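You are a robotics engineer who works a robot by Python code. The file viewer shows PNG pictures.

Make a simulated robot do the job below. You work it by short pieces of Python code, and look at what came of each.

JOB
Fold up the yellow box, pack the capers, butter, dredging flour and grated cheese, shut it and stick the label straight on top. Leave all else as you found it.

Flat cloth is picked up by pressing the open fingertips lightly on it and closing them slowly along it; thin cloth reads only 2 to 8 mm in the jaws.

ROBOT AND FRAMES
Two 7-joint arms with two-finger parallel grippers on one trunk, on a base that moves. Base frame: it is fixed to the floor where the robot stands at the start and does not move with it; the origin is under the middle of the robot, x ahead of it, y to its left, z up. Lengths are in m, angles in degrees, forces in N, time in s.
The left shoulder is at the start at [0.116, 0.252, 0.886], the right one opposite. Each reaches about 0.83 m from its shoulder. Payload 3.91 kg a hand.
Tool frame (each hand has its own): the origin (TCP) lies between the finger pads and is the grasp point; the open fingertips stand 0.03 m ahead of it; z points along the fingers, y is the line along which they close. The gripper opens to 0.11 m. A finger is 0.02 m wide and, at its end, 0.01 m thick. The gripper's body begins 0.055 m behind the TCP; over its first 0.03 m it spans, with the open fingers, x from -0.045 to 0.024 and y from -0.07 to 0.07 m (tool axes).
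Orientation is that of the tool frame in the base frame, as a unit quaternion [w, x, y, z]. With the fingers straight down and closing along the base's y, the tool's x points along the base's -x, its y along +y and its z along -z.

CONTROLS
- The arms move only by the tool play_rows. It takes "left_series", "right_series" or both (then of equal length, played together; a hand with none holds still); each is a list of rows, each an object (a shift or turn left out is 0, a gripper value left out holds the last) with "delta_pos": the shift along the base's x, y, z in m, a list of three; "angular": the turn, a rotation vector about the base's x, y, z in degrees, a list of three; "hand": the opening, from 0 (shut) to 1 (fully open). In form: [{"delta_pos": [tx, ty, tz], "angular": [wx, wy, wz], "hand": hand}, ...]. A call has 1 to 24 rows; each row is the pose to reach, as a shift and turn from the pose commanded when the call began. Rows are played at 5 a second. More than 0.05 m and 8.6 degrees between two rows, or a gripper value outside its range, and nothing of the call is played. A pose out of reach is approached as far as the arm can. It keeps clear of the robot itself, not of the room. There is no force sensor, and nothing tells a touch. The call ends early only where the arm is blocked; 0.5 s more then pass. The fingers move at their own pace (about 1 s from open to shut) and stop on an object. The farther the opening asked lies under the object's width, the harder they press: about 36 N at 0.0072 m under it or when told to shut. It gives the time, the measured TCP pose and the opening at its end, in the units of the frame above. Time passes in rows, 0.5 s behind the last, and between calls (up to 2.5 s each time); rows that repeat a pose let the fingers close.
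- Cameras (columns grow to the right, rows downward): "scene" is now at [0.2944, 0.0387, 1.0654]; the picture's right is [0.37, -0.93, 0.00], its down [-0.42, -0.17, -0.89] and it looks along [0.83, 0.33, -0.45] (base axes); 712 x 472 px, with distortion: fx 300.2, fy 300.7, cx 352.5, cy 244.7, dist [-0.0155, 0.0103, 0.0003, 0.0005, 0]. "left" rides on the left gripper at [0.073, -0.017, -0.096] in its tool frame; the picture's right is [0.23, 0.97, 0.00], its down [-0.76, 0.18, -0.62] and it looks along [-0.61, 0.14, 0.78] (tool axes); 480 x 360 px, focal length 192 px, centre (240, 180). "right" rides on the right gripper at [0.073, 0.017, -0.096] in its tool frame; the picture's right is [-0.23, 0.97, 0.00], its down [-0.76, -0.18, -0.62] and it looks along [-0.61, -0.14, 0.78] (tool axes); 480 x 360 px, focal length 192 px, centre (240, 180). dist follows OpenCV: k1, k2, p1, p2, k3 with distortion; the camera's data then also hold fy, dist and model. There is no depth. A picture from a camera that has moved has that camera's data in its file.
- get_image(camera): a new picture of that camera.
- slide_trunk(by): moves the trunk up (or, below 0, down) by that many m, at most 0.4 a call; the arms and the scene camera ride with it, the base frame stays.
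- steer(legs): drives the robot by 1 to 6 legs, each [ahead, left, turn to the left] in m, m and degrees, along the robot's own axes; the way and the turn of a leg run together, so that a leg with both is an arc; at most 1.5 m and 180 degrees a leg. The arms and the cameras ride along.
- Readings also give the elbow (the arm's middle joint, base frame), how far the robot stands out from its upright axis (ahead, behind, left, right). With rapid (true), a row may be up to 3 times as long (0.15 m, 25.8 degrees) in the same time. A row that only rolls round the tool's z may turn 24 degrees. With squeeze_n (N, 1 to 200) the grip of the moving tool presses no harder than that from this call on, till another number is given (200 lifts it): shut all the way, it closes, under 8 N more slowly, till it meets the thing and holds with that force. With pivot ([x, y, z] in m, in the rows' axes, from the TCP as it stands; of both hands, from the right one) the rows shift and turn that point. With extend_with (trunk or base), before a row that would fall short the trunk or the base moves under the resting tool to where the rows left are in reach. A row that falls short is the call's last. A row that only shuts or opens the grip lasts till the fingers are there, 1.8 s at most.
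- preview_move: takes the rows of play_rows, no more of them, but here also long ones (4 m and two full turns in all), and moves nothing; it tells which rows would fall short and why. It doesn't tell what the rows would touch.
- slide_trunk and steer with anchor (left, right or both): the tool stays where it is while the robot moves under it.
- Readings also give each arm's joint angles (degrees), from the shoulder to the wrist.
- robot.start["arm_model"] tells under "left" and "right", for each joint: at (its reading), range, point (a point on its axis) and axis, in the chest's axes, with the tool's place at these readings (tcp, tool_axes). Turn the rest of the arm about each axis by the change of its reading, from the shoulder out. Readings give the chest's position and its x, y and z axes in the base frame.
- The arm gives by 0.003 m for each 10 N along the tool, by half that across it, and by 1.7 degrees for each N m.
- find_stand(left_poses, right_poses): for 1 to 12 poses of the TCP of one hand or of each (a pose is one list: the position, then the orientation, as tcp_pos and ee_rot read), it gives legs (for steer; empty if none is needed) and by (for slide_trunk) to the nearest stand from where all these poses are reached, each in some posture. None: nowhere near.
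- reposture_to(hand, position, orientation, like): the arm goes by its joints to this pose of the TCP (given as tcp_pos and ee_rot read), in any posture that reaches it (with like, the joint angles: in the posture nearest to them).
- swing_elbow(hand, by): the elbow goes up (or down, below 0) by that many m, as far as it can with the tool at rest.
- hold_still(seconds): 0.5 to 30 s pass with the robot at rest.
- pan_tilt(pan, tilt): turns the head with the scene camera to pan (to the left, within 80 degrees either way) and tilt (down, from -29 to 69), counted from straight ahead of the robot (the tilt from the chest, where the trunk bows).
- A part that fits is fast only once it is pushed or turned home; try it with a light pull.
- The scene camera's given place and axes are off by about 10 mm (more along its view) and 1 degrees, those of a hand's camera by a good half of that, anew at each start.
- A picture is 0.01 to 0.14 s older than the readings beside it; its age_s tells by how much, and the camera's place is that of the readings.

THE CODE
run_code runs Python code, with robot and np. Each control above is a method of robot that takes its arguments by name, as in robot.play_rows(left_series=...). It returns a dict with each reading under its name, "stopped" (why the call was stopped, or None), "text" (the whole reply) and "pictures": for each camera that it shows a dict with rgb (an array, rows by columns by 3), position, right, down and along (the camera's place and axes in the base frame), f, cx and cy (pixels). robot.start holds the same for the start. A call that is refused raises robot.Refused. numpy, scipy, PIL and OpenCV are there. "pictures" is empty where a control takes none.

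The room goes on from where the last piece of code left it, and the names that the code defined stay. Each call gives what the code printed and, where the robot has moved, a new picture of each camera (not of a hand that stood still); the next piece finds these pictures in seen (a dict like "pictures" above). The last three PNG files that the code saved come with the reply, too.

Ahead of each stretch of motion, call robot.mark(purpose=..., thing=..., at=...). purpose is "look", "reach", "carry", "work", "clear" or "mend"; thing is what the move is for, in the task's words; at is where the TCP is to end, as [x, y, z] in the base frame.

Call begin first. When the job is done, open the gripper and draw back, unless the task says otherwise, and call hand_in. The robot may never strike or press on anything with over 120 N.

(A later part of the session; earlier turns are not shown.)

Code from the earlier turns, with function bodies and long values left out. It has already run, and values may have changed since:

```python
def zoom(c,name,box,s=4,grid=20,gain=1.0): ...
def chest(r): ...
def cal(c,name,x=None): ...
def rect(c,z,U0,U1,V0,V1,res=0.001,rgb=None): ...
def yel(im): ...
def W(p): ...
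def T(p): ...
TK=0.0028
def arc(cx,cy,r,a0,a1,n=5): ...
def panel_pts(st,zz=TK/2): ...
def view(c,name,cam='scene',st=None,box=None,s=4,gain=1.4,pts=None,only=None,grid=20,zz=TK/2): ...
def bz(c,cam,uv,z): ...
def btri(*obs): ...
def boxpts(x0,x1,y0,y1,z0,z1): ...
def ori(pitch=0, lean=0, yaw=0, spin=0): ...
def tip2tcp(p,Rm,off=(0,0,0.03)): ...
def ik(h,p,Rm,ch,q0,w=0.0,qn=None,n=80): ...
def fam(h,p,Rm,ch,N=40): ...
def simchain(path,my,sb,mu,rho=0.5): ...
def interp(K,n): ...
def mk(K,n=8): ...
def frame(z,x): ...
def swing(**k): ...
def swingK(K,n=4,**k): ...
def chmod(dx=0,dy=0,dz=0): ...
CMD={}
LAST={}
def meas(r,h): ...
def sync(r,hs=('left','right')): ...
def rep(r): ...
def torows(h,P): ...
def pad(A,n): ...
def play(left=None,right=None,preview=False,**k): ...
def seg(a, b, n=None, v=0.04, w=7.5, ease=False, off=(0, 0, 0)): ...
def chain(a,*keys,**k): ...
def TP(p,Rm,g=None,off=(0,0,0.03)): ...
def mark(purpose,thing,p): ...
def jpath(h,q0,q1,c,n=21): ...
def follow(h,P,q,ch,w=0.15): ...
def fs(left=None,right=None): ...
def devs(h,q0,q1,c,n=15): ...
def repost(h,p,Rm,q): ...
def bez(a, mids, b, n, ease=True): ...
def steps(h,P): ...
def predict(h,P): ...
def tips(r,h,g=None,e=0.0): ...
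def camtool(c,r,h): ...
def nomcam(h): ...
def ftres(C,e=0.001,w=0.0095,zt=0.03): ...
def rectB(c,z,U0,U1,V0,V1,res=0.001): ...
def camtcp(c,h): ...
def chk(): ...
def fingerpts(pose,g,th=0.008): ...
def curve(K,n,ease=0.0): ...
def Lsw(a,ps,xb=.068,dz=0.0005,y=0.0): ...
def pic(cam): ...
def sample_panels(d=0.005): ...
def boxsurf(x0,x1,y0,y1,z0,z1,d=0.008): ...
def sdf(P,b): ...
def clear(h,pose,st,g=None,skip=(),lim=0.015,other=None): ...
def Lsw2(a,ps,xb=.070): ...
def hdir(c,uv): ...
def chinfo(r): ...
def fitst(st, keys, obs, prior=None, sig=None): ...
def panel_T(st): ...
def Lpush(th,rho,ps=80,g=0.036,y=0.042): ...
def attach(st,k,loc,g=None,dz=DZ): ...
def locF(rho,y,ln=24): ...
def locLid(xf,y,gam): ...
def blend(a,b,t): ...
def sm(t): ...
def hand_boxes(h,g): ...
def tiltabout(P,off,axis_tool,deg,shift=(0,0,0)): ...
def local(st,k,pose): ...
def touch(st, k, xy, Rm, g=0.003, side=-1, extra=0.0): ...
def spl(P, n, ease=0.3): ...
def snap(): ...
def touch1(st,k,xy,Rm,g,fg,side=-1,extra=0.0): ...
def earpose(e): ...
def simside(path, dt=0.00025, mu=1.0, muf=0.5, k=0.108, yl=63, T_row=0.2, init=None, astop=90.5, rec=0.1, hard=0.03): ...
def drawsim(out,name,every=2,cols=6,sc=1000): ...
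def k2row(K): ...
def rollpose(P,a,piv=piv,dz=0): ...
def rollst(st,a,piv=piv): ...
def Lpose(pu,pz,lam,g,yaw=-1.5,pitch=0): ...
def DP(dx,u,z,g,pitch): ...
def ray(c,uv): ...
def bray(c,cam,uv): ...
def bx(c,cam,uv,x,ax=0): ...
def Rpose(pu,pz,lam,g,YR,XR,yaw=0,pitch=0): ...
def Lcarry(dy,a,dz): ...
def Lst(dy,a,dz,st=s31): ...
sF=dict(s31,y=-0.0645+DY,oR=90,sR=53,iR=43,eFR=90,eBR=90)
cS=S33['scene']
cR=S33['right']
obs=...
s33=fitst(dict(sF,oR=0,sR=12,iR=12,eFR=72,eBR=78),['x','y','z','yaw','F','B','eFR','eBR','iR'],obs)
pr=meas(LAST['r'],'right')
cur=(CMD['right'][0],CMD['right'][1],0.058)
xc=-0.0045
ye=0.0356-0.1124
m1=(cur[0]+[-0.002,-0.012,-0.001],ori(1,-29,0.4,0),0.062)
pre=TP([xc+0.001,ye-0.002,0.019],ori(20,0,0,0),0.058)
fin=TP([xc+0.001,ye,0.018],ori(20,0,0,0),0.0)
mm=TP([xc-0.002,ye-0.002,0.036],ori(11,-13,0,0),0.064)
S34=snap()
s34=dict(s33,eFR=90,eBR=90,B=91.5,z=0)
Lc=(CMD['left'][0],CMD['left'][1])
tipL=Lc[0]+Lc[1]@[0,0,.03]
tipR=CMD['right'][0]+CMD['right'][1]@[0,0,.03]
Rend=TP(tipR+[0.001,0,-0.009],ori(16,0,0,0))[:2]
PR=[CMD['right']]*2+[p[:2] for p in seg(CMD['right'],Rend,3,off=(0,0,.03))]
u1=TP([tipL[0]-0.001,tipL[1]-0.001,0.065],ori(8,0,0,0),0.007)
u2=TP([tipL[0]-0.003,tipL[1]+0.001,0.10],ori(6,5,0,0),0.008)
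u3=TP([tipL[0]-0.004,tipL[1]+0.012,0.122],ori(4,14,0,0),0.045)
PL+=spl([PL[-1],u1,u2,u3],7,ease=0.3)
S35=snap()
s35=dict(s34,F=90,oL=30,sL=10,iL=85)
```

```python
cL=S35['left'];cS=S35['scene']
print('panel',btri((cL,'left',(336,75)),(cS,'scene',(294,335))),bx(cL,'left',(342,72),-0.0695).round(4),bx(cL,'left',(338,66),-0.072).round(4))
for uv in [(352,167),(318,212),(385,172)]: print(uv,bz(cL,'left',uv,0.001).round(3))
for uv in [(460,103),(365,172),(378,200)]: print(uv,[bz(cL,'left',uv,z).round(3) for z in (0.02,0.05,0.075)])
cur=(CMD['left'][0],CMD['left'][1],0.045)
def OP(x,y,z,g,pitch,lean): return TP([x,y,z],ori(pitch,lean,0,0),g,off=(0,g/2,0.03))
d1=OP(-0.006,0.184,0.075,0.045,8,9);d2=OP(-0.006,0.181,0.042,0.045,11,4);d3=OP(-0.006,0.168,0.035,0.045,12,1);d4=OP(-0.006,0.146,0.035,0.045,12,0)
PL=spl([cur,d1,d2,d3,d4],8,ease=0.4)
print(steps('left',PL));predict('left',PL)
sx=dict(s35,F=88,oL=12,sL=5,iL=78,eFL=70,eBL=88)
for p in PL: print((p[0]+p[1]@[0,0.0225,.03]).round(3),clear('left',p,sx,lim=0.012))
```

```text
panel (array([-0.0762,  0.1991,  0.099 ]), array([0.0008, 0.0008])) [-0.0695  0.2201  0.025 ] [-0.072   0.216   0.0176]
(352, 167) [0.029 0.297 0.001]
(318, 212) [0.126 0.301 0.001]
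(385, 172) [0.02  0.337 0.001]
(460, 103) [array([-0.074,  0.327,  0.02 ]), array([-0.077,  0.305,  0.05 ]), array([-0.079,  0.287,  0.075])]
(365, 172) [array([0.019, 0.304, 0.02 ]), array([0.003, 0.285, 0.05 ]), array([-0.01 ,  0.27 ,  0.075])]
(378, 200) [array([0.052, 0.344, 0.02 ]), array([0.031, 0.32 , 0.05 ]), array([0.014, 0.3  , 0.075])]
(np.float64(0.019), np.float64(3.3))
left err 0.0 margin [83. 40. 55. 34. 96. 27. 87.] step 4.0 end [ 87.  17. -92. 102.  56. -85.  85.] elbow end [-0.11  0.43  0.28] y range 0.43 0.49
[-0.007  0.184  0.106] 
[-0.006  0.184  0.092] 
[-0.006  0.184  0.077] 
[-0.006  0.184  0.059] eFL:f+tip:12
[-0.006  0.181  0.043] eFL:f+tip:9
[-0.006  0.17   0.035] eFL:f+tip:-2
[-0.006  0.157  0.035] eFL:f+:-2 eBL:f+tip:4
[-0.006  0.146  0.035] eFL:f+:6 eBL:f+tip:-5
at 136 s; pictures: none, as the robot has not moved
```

```python
d1=OP(-0.006,0.181,0.078,0.045,8,6);d2=OP(-0.006,0.179,0.044,0.045,11,2);d3=OP(-0.006,0.167,0.035,0.045,12,0);d4=OP(-0.006,0.1455,0.035,0.045,12,0)
PL=spl([cur,d1,d2,d3,d4],8,ease=0.4)
mark('work','yellow box: left ears',PL[-1][0])
r=play(left=PL)
S36=snap()
sx=dict(sx,eFL=91,eBL=91,iL=84)
view(S36['scene'],'a.png','scene',sx,box=(270,200,550,380),s=4.2,gain=1.6)
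view(S36['left'],'b.png','left',sx,s=2.4,gain=1.8)
```

```text
t 138.2 stopped None
  left tcp [-0.0134  0.1243  0.062 ] tip [-0.0071  0.1249  0.0327] err mm [-1.2  1.3 -2.3] deg [ 1.  -0.3  0.4] gap 0.0459 
     q [77.6, 15.5, -82.1, 101.1, 47.8, -93.5, 80.1] elbow [-0.13  0.42  0.24]
  right tcp [-0.0092 -0.0757  0.0466] tip [-0.001  -0.0758  0.0178] err mm [1.5 1.1 8.8] deg [-0.1  0.1 -0.4] gap 0.0026 
     q [94.7, 43.8, -106.1, 117.0, -128.5, 70.3, -94.4] elbow [-0.14 -0.36  0.34]
at 138 s; pictures: scene, left, a.png, b.png
```

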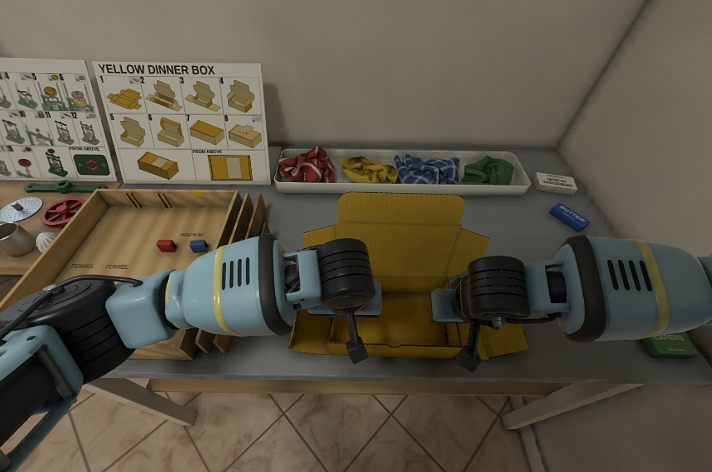

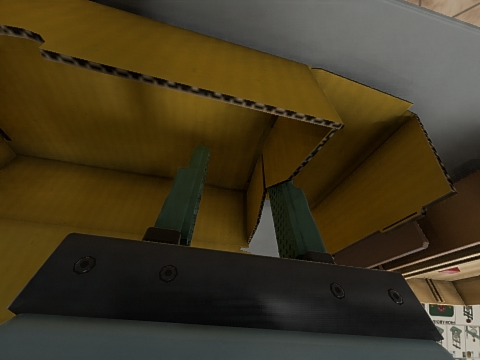

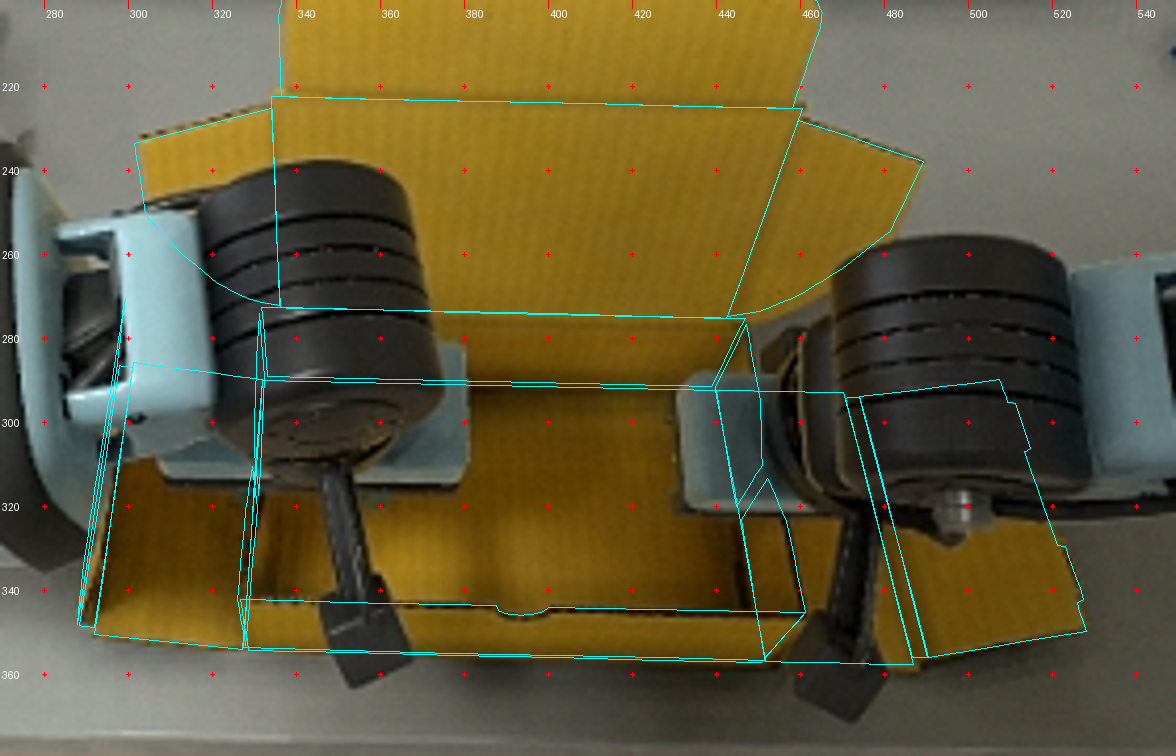

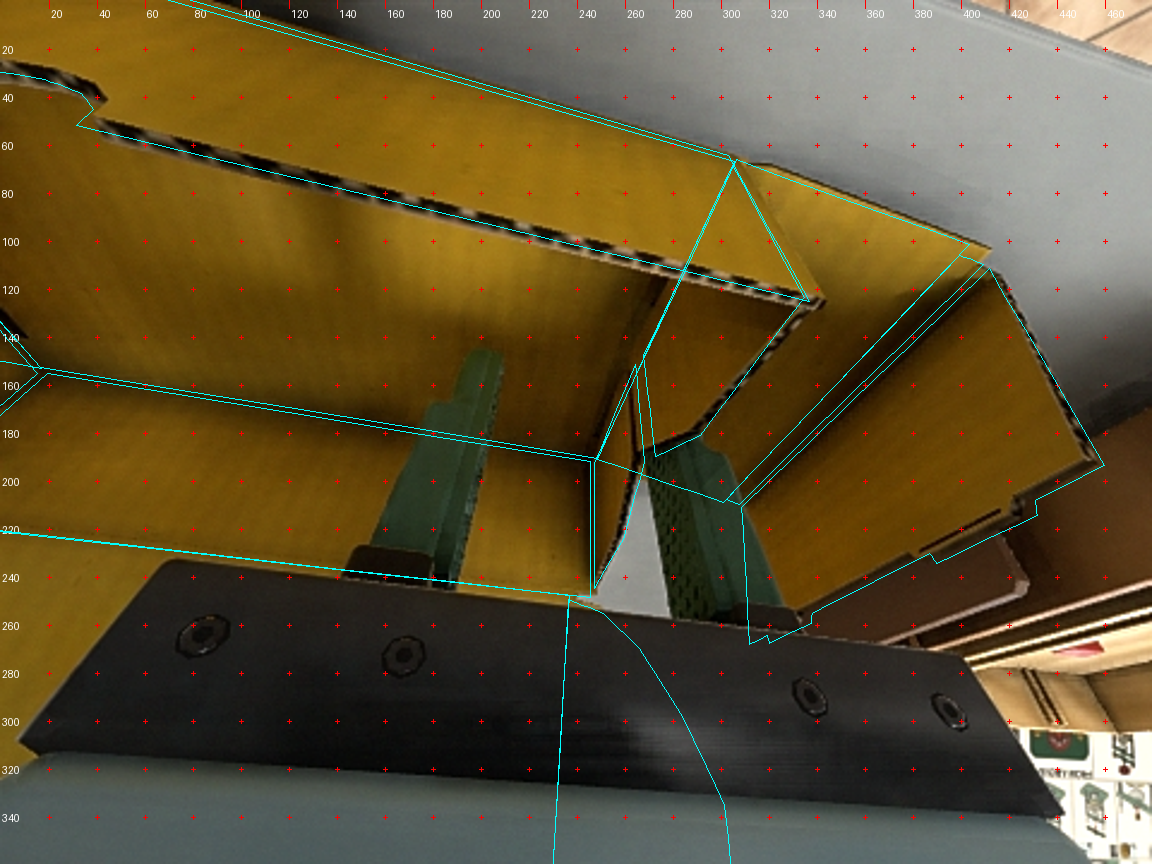

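```python
tipR=CMD['right'][0]+CMD['right'][1]@[0,0,.03]
Rend=TP(tipR+[0.001,0,-0.005],ori(14,0,0,0),0.0)
PR=seg(CMD['right']+(0.0,),Rend,3,off=(0,0,.03))
mark('work','yellow box: right ears',PR[-1][0])
r=play(right=PR,squeeze_n=8)
S37=snap()
sx=dict(sx,F=91,eFL=93,eBL=92,oL=10)
view(S37['scene'],'a.png','scene',sx,box=(270,200,550,380),s=4.2,gain=1.6)
view(S37['left'],'b.png','left',sx,s=2.4,gain=1.8)
view(S37['right'],'c.png','right',sx,s=2.4,gain=1.8)
```

```text
t 139.3 stopped None
  left tcp [-0.0131  0.1243  0.0622] tip [-0.0067  0.1249  0.0329] err mm [-0.9  1.3 -2.1] deg [ 1.  -0.4  0.4] gap 0.0453 
     q [77.6, 15.6, -82.1, 101.2, 47.8, -93.4, 80.1] elbow [-0.13  0.42  0.24]
  right tcp [-0.0073 -0.0757  0.0386] tip [-0.     -0.0757  0.0095] err mm [1.5 1.1 5.5] deg [ 0.1  0.  -0.2] gap 0.0029 
     q [94.3, 43.3, -106.1, 114.9, -126.3, 69.3, -96.4] elbow [-0.14 -0.35  0.33]
at 139 s; pictures: scene, right, a.png, b.png, c.png
```

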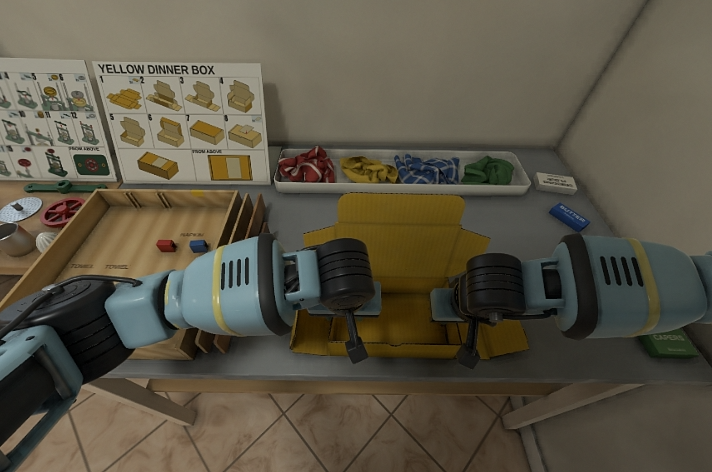

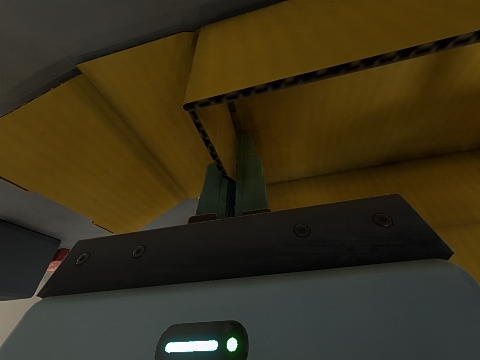

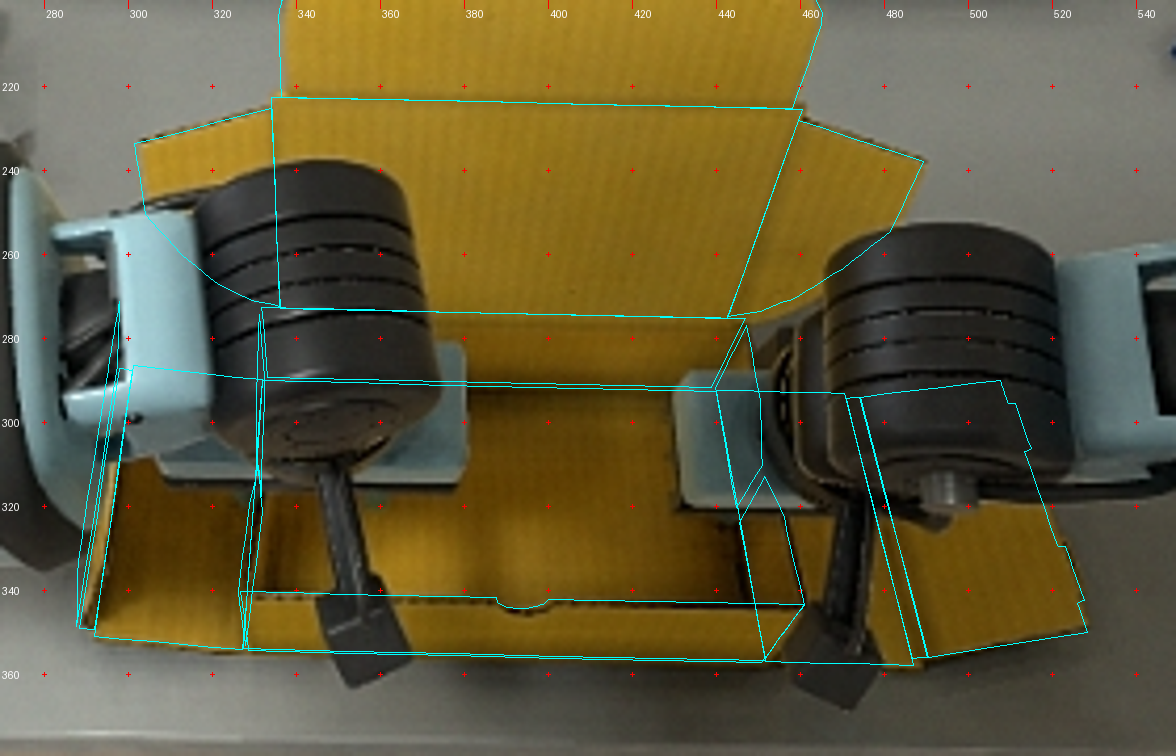

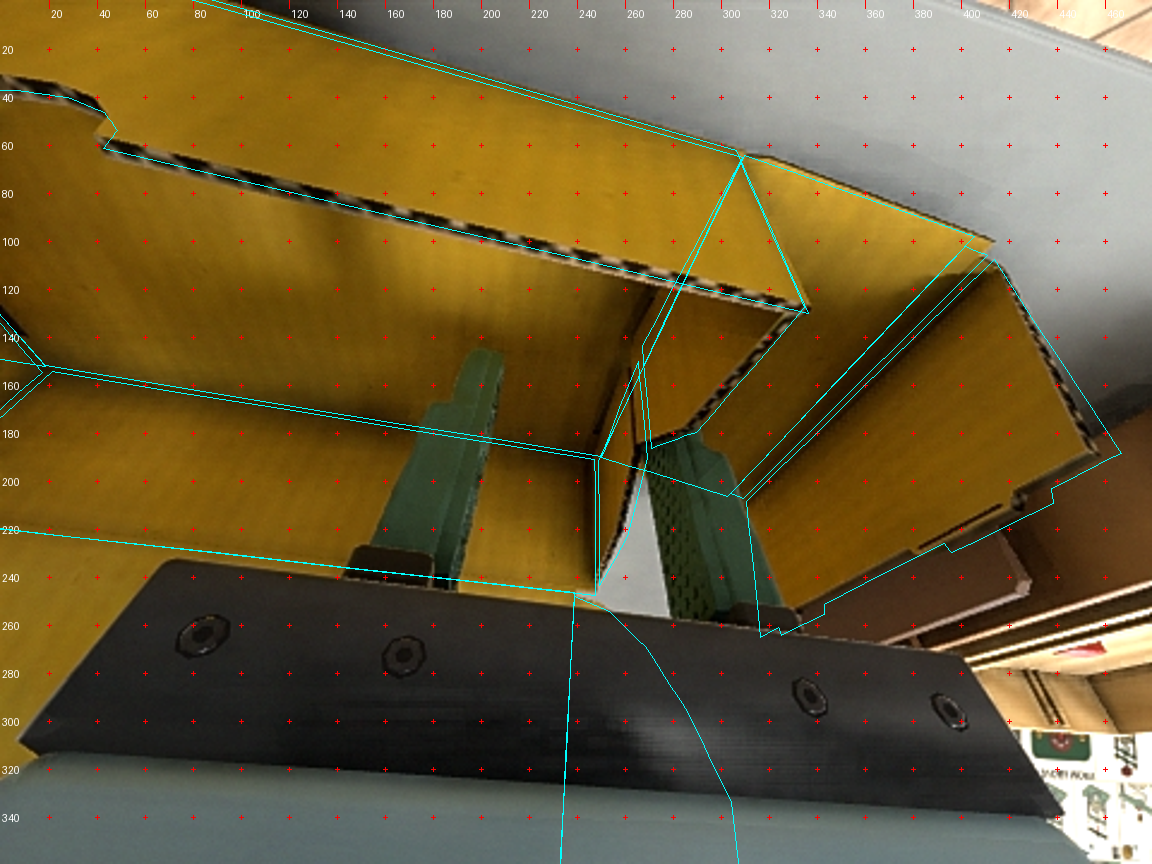

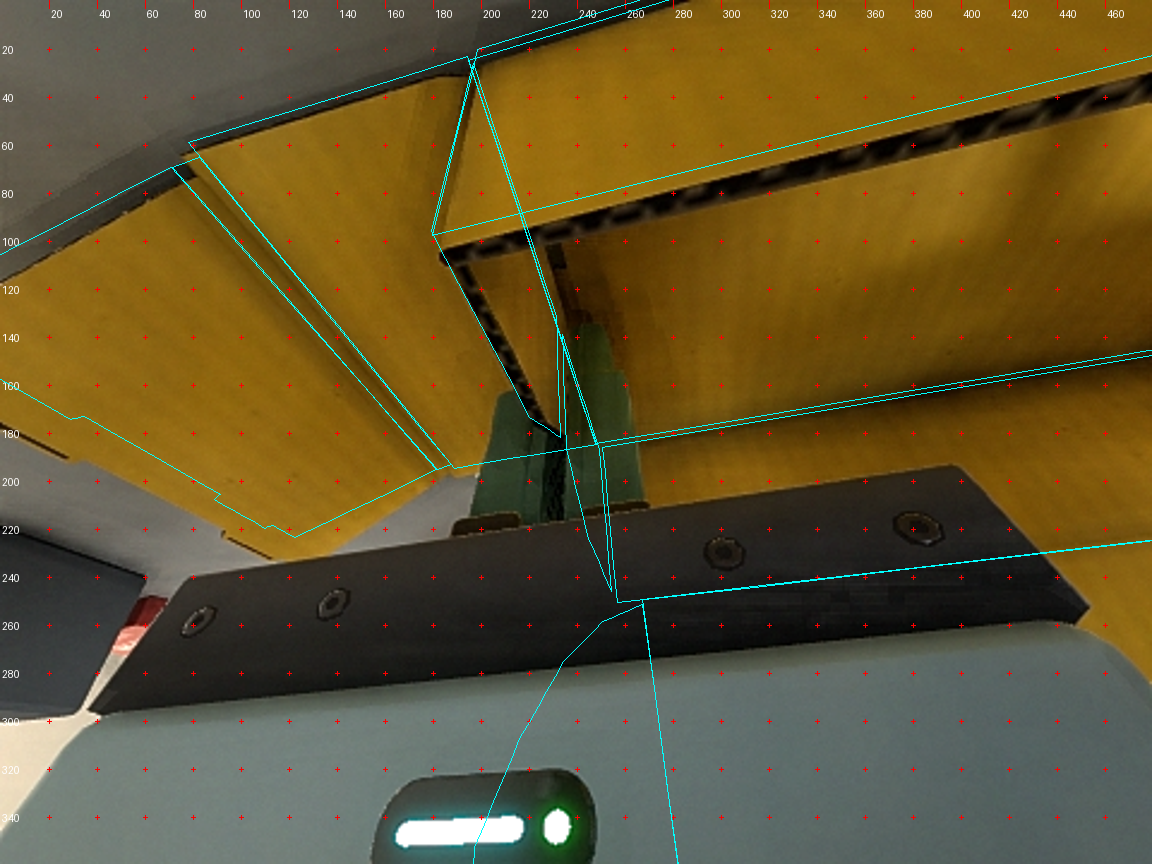

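```python
YC=0.1515;XC=-0.0045
sx=dict(sx,y=0.0362,oL=11,sL=6,iL=82,eFL=94,eBL=93,B=91.5,F=91)
def OU(u,z,lam,g,pitch=5,x=None): return OP(XC if x is None else x,YC+u,z,g,pitch,lam)
cur=(CMD['left'][0],CMD['left'][1],0.045)
e1=OU(0.0,0.062,5,0.05,10,-0.006);e2=OU(0.035,0.101,20,0.075,7);e3=OU(0.082,0.092,31,0.095);e4=OU(0.090,0.045,35,0.10);e5=OU(0.0675,0.0095,35,0.10)
PL=spl([cur,e1,e2,e3,e4,e5],12,ease=0.4)
print(steps('left',PL));predict('left',PL)
Rh=CMD['right']+(0.003,)
for p in PL: print((p[0]+p[1]@[0,p[2]/2,.03]).round(3),round(p[2],3),clear('left',p,sx,lim=0.025,other=Rh))
KR=[(0.064,0.016,35,0.10),(0.060,0.028,35,0.10),(0.053,0.039,35,0.10),(0.043,0.047,35,0.10),(0.031,0.051,35,0.10),(0.018,0.052,35,0.10),(0.008,0.050,35,0.10),(0.003,0.048,35,0.09),(0.0025,0.046,34,0.073),(0.0025,0.044,32,0.06),(0.0025,0.042,29,0.056)]
aa=[17,27,38,49,60,72,83,89,90,90,90]
for k,a in zip(KR,aa): print(k,clear('left',OU(*k),dict(sx,oL=a),lim=0.02,other=Rh))
```

```text
(np.float64(0.026), np.float64(6.0))
left err 0.0 margin [85. 40. 65. 31. 84. 24. 91.] step 6.0 end [ 69.  41. -73. 106.  75. -56.  56.] elbow end [-0.2   0.55  0.24] y range 0.43 0.57
[-0.006  0.147  0.047] 0.047 eFL:f+tip:-0 eBL:f+tip:-1
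[-0.006  0.151  0.061] 0.05 eFL:f+tip:6 eBL:f+tip:9
[-0.006  0.159  0.078] 0.056 eFL:f+tip:22
[-0.005  0.171  0.095] 0.065 
[-0.004  0.187  0.101] 0.075 iL:f+tip:22
[-0.004  0.212  0.096] 0.086 iL:f+tip:11
[-0.004  0.233  0.092] 0.095 iL:f+tip:21
[-0.005  0.239  0.077] 0.098 iL:f+tip:23
[-0.005  0.241  0.05 ] 0.1 iL:f+tip:22 rack:f+:16
[-0.004  0.239  0.033] 0.1 sL:f+tip:22 iL:f+tip:17 rack:f+car:9
[-0.004  0.23   0.02 ] 0.1 eFL:f-tip:20 eBL:f-tip:21 oL:f+tip:13 sL:f+tip:7 iL:f+tip:5 rack:f+car:8 table:f+tip:14
[-0.004  0.219  0.01 ] 0.1 eFL:f-tip:14 eBL:f-tip:15 oL:f+tip:4 sL:f+tip:0 iL:f+tip:0 rack:f+car:10 table:f+tip:3
(0.064, 0.016, 35, 0.1) oL:f+tip:3 sL:f+tip:-1 iL:f+tip:-1 rack:f+car:17 table:f+tip:10
(0.06, 0.028, 35, 0.1) oL:f+tip:2 sL:f+tip:-1 iL:f+tip:-0
(0.053, 0.039, 35, 0.1) oL:f+tip:1 sL:f+tip:-0 iL:f+tip:1
(0.043, 0.047, 35, 0.1) oL:f+tip:1 sL:f+tip:0 iL:f+tip:2
(0.031, 0.051, 35, 0.1) oL:f+tip:0 sL:f+tip:1 iL:f+tip:4
(0.018, 0.052, 35, 0.1) oL:f+tip:0 sL:f+tip:3 iL:f+tip:7
(0.008, 0.05, 35, 0.1) eFL:f+tip:12 eBL:f+tip:12 oL:f+tip:1 sL:f+tip:8 iL:f+tip:13
(0.003, 0.048, 35, 0.09) eFL:f+tip:7 eBL:f+tip:7 oL:f+tip:-1 sL:f+tip:11 iL:f+tip:17
(0.0025, 0.046, 34, 0.073) eFL:f+tip:6 eBL:f+tip:6 oL:f+tip:1 sL:f+tip:12 iL:f-tip:7
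(0.0025, 0.044, 32, 0.06) eFL:f+tip:6 eBL:f+tip:6 oL:f+tip:-0 sL:f+tip:12 iL:f-tip:-2
(0.0025, 0.042, 29, 0.056) eFL:f+tip:6 eBL:f+tip:6 oL:f+tip:0 sL:f+:12 iL:f-tip:-5
at 139 s; pictures: none, as the robot has not moved
```

```python
e2=OU(0.033,0.101,17,0.075,7);e3=OU(0.075,0.094,25,0.10);e4=OU(0.081,0.04,29,0.105);e4b=OU(0.078,0.018,32,0.105);e5=OU(0.0685,0.0098,34,0.103)
PL=spl([cur,e1,e2,e3,e4,e4b,e5],12,ease=0.4)
for p in PL[4:]: print((p[0]+p[1]@[0,p[2]/2,.03]).round(3),round(p[2],3),clear('left',p,sx,lim=0.02,other=Rh))
Rc=CMD['right']
PR=[(Rc[0],Rc[1],0.0)]*2+[(Rc[0]-[0,0,0.0025],Rc[1],0.0)]
PL=[cur]*1+PL
mark('reach','yellow box: left side wall',PL[-1][0])
r=play(left=PL,right=PR,squeeze_n=200)
S38=snap()
view(S38['scene'],'a.png','scene',sx,box=(220,200,550,380),s=3.6,gain=1.6)
view(S38['left'],'b.png','left',sx,s=2.4,gain=1.8)
```

```text
[-0.005  0.182  0.101] 0.073 
[-0.004  0.206  0.098] 0.088 iL:f+tip:11
[-0.005  0.227  0.094] 0.1 iL:f+tip:17
[-0.005  0.231  0.08 ] 0.103 iL:f+tip:16
[-0.005  0.233  0.055] 0.105 iL:f+tip:14
[-0.005  0.232  0.035] 0.105 sL:f+tip:20 iL:f+tip:10
[-0.004  0.23   0.019] 0.105 eFL:f-tip:19 eBL:f-tip:20 oL:f+tip:13 sL:f+tip:7 iL:f+tip:5 rack:f+car:12 table:f+tip:14
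[-0.004  0.22   0.01 ] 0.103 eFL:f-tip:16 eBL:f-tip:17 oL:f+tip:5 sL:f+tip:1 iL:f+tip:1 rack:f+car:11 table:f+tip:4
t 142.4 stopped None
  left tcp [-0.008   0.1919  0.0618] tip [-0.0051  0.1757  0.0367] err mm [-0.9 -2.1 -1.6] deg [ 1.2 -0.3  0.4] gap 0.1031 
     q [63.1, 38.1, -64.0, 106.7, 69.1, -63.8, 56.2] elbow [-0.21  0.54  0.21]
  right tcp [-0.0072 -0.0755  0.0385] tip [ 0.     -0.0755  0.0094] err mm [1.6 1.3 7.9] deg [ 0.1  0.1 -0.6] gap 0.0026 
     q [95.3, 42.9, -107.3, 114.8, -126.0, 68.8, -95.5] elbow [-0.13 -0.35  0.33]
at 142 s; pictures: scene, left, a.png, b.png
```

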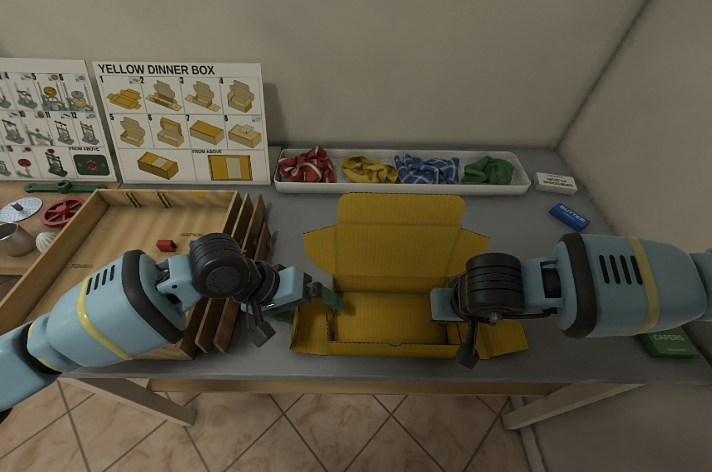

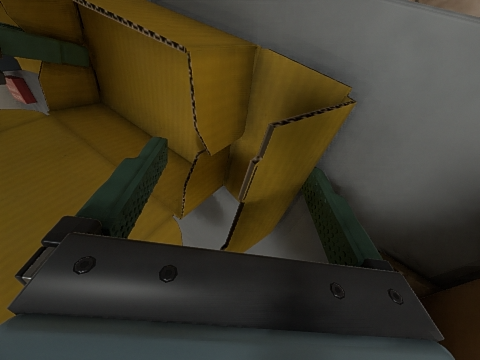

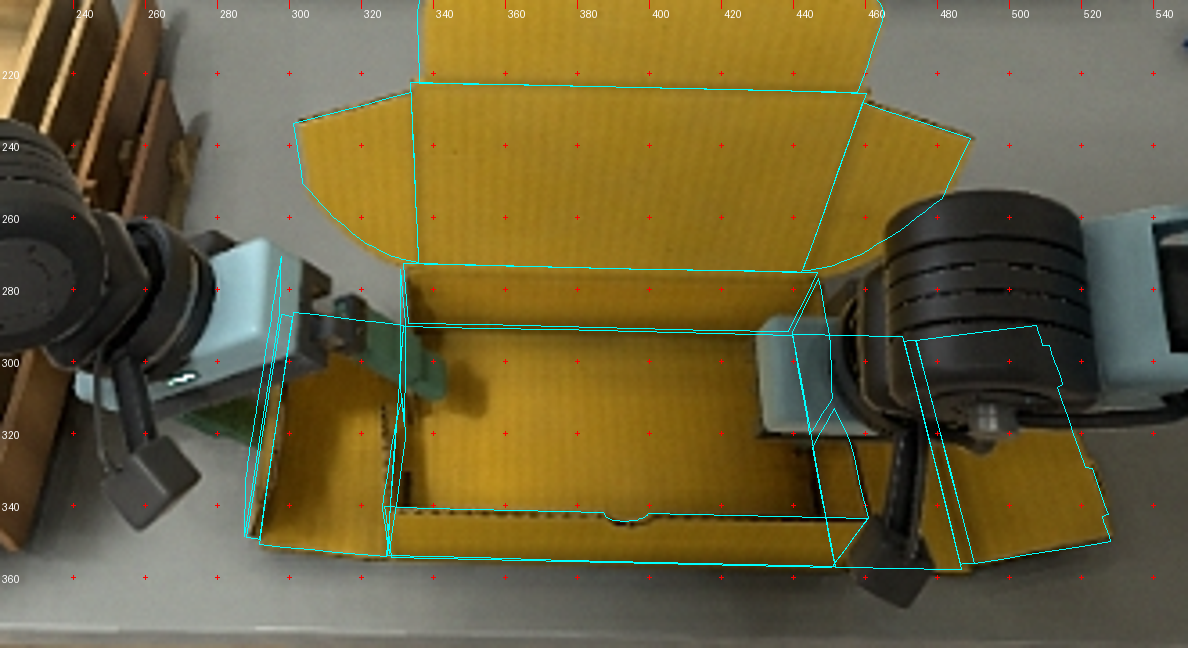

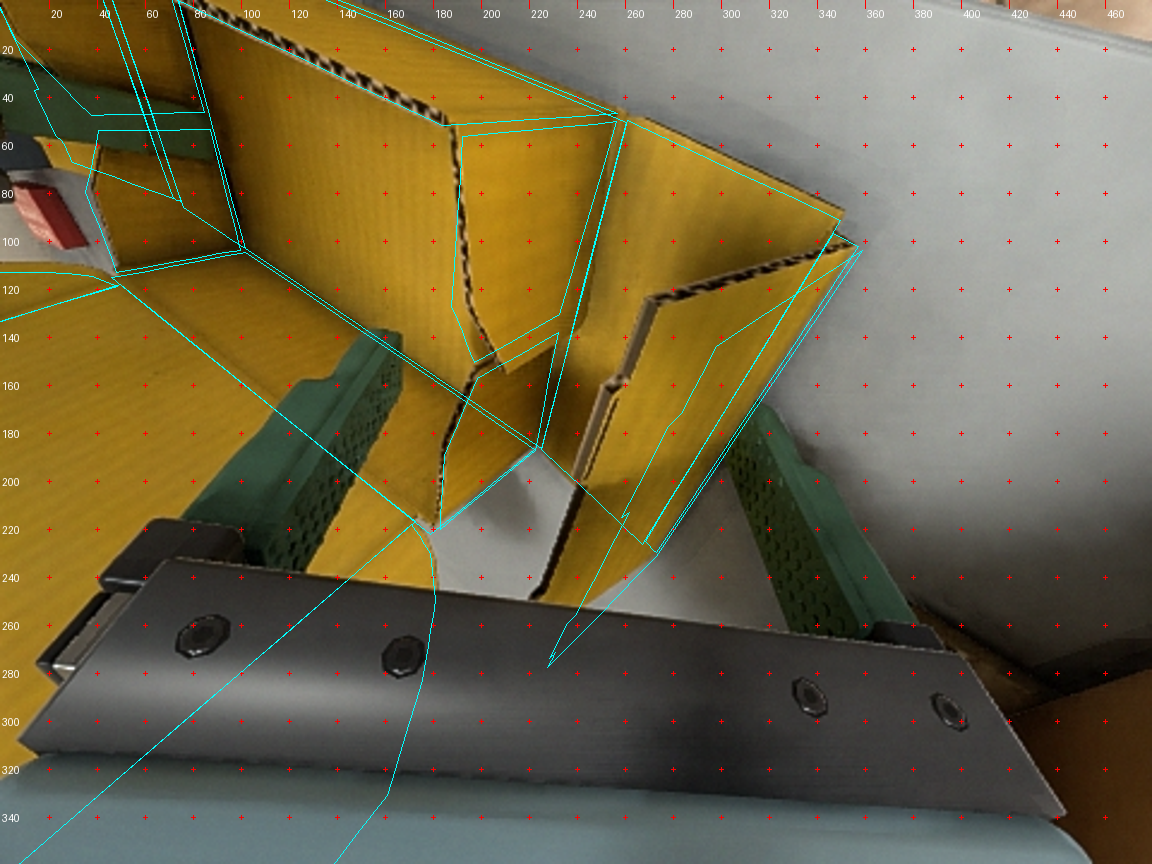

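```python
KR=[(0.0655,0.017,34,0.103),(0.061,0.029,35,0.102),(0.054,0.040,35,0.10),(0.044,0.048,35,0.10),(0.032,0.052,35,0.10),(0.019,0.053,35,0.10),(0.009,0.051,35,0.10),(0.004,0.049,35,0.094),(0.003,0.047,34,0.076),(0.003,0.045,31,0.062),(0.003,0.043,27,0.055)]
PL=[OU(*k) for k in KR]
print(steps('left',PL))
mark('work','yellow box: left side wall',PL[-1][0])
r=play(left=PL,squeeze_n=24)
S39=snap()
sx=dict(sx,oL=90,sL=20,iL=78,eFL=90,eBL=92)
view(S39['scene'],'a.png','scene',sx,box=(270,200,550,380),s=4.2,gain=1.6)
view(S39['left'],'b.png','left',sx,s=2.4,gain=1.8)
```

```text
(np.float64(0.013), np.float64(4.0))
t 145.1 stopped None
  left tcp [-0.0074  0.1465  0.0772] tip [-0.0047  0.1337  0.0502] err mm [-0.3  3.  -4.9] deg [ 1.6 -0.1 -0. ] gap 0.0682 
     q [68.6, 29.0, -67.4, 105.8, 62.4, -73.9, 66.1] elbow [-0.17  0.5   0.22]
  right tcp [-0.0061 -0.0754  0.0395] tip [ 0.0012 -0.0755  0.0104] err mm [2.7 1.4 8.9] deg [ 0.1  0.  -0.6] gap 0.0026 
     q [95.3, 43.0, -107.2, 114.9, -126.0, 68.7, -95.5] elbow [-0.13 -0.35  0.33]
at 145 s; pictures: scene, left, a.png, b.png
```

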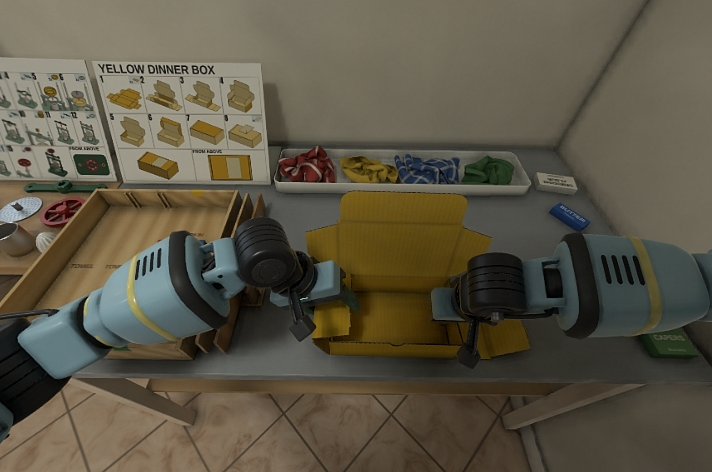

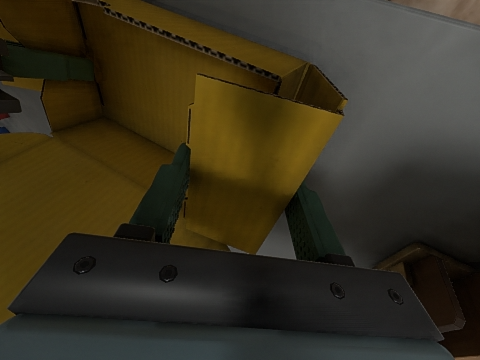

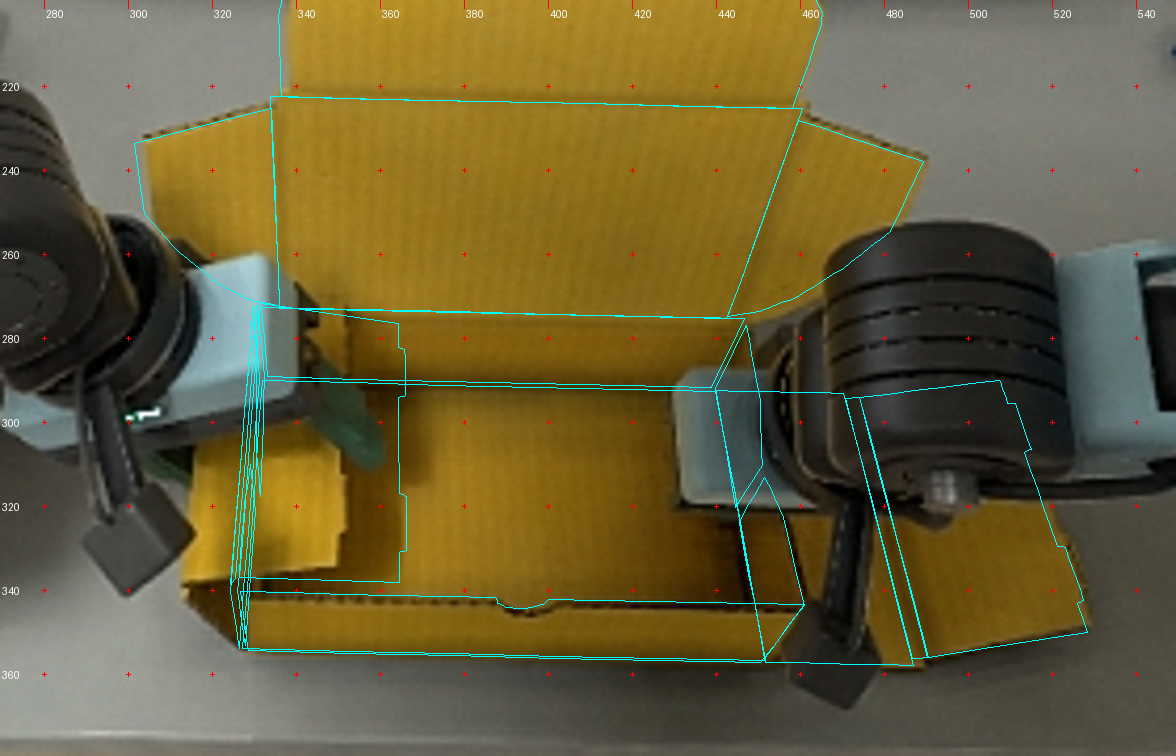

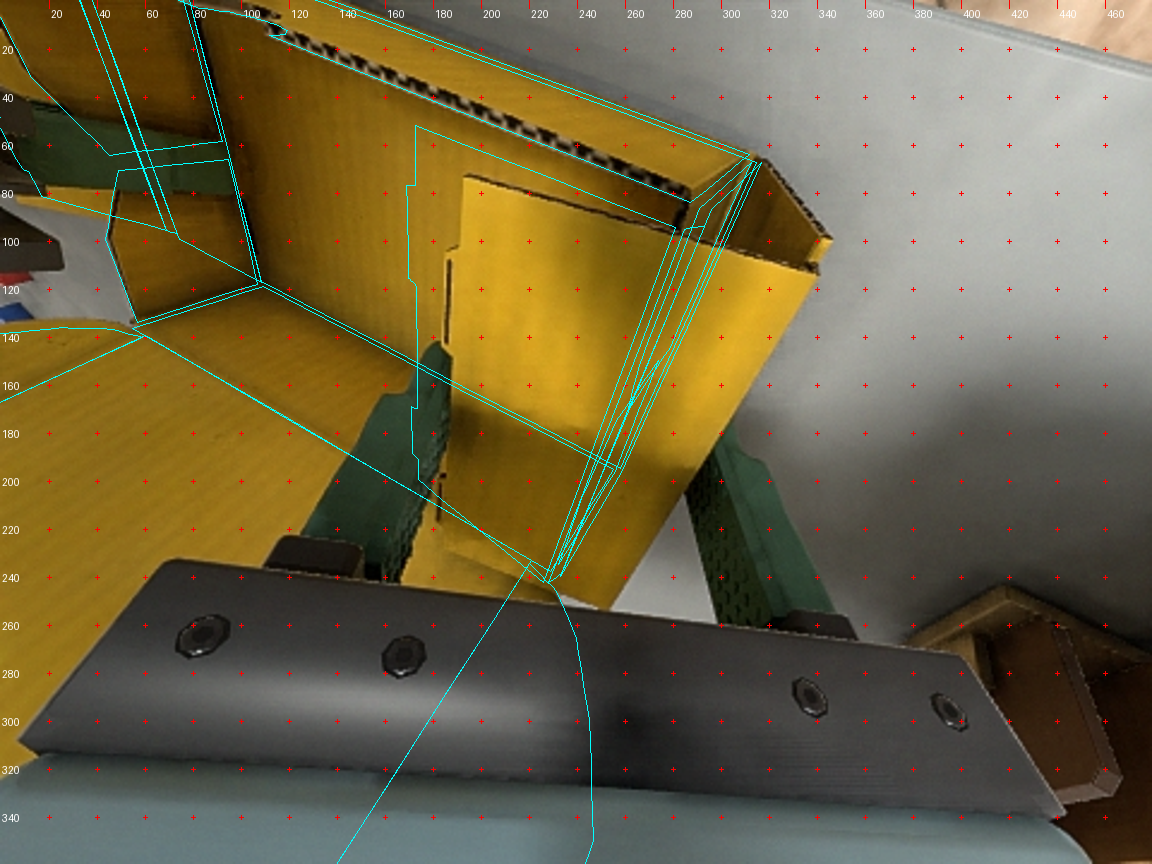

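```python
KR=[(0.006,0.042,28,0.078),(0.007,0.045,32,0.094),(0.006,0.049,37,0.10),(0.004,0.052,42,0.10),(0.003,0.053,44,0.10),(0.003,0.053,44,0.10),(0.003,0.053,44,0.08),(0.003,0.053,43,0.062)]
PL=[OU(*k) for k in KR]
print(steps('left',PL));predict('left',PL);print(clear('left',PL[4],dict(sx,sL=6,iL=78),lim=0.03,other=Rh),'|',clear('left',PL[-1],dict(sx,sL=6,iL=78),lim=0.03))
mark('mend','yellow box: left side wall',PL[-1][0])
r=play(left=PL)
S40=snap()
sx=dict(sx,oL=90,sL=6,iL=78)
view(S40['scene'],'a.png','scene',sx,box=(270,200,550,380),s=4.2,gain=1.6)
view(S40['left'],'b.png','left',sx,s=2.4,gain=1.8)
```

```text
(np.float64(0.01), np.float64(5.0))
left err 0.0 margin [101.  52.  80.  36.  89.  43. 106.] step 4.0 end [ 63.  36. -62. 107.  75. -58.  56.] elbow end [-0.21  0.53  0.21] y range 0.49 0.53
eFL:f+tip:3 eBL:f+tip:6 oL:f+tip:0 sL:f+tip:10 iL:f+tip:17 | eFL:f+tip:3 eBL:f+tip:6 oL:f+tip:0 sL:f+tip:10 iL:f-tip:13
t 147.7 stopped None
  left tcp [-0.0093  0.1534  0.0917] tip [-0.0067  0.1335  0.0694] err mm [-2.2  1.2 -4.3] deg [1.3 0.2 0.2] gap 0.0749 
     q [62.3, 35.2, -61.0, 107.4, 72.8, -60.4, 56.7] elbow [-0.21  0.53  0.2 ]
  right tcp [-0.0057 -0.0768  0.0396] tip [ 0.0015 -0.0768  0.0105] err mm [ 3.1 -0.   9. ] deg [ 0.1  0.1 -0.7] gap 0.0026 
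     q [95.4, 43.1, -107.2, 114.9, -125.9, 68.8, -95.6] elbow [-0.13 -0.35  0.33]
at 148 s; pictures: scene, left, a.png, b.png
```

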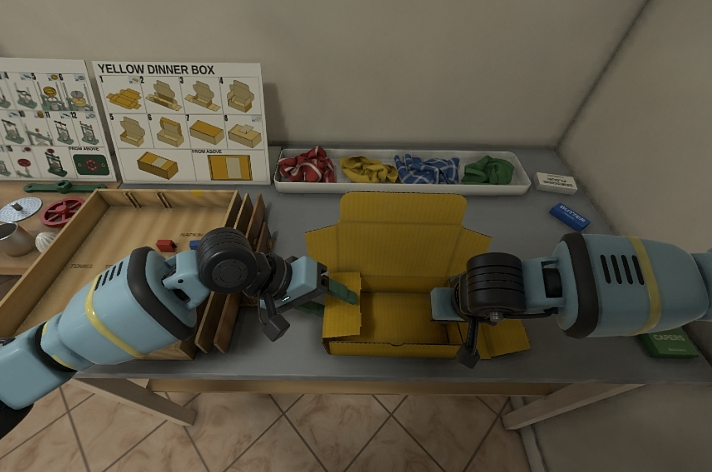

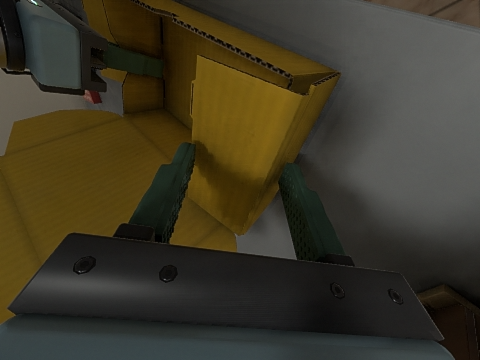

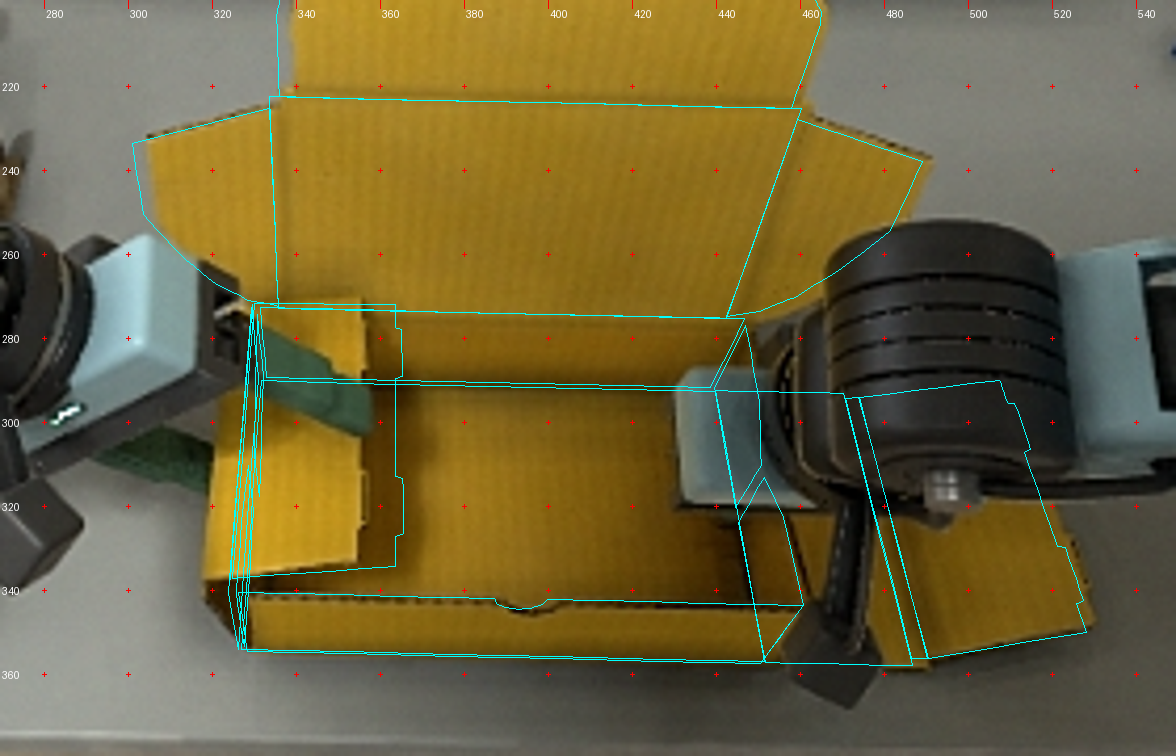

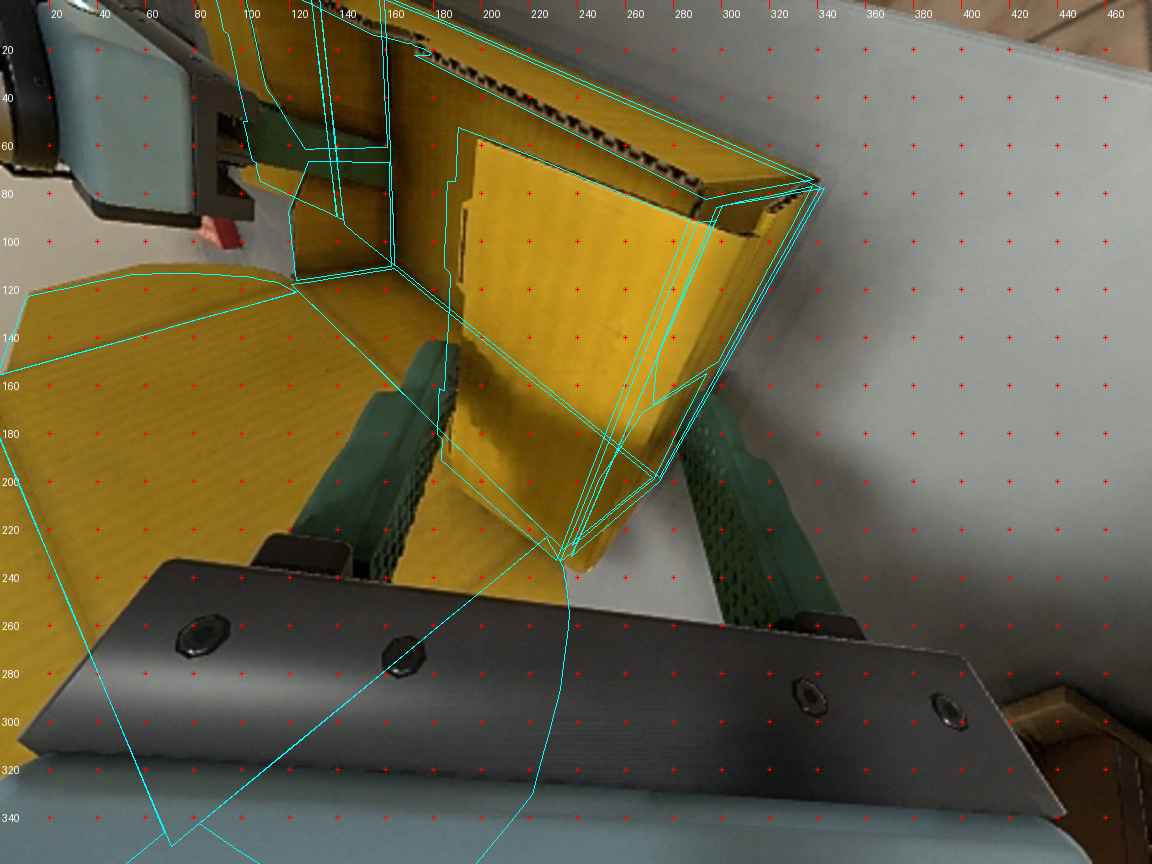

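```python
r=robot.get_image(camera='left');print(r['text'][:400])
S41=snap();cL=S41['left'];cS=S41['scene']
zoom(cL,'a.png',(150,30,360,250),s=4.6,gain=2.0,grid=10)
zoom(cS,'b.png',(295,255,385,365),s=9,gain=1.8,grid=10)
```

```text
taken
at 148 s; pictures: a.png, b.png
```

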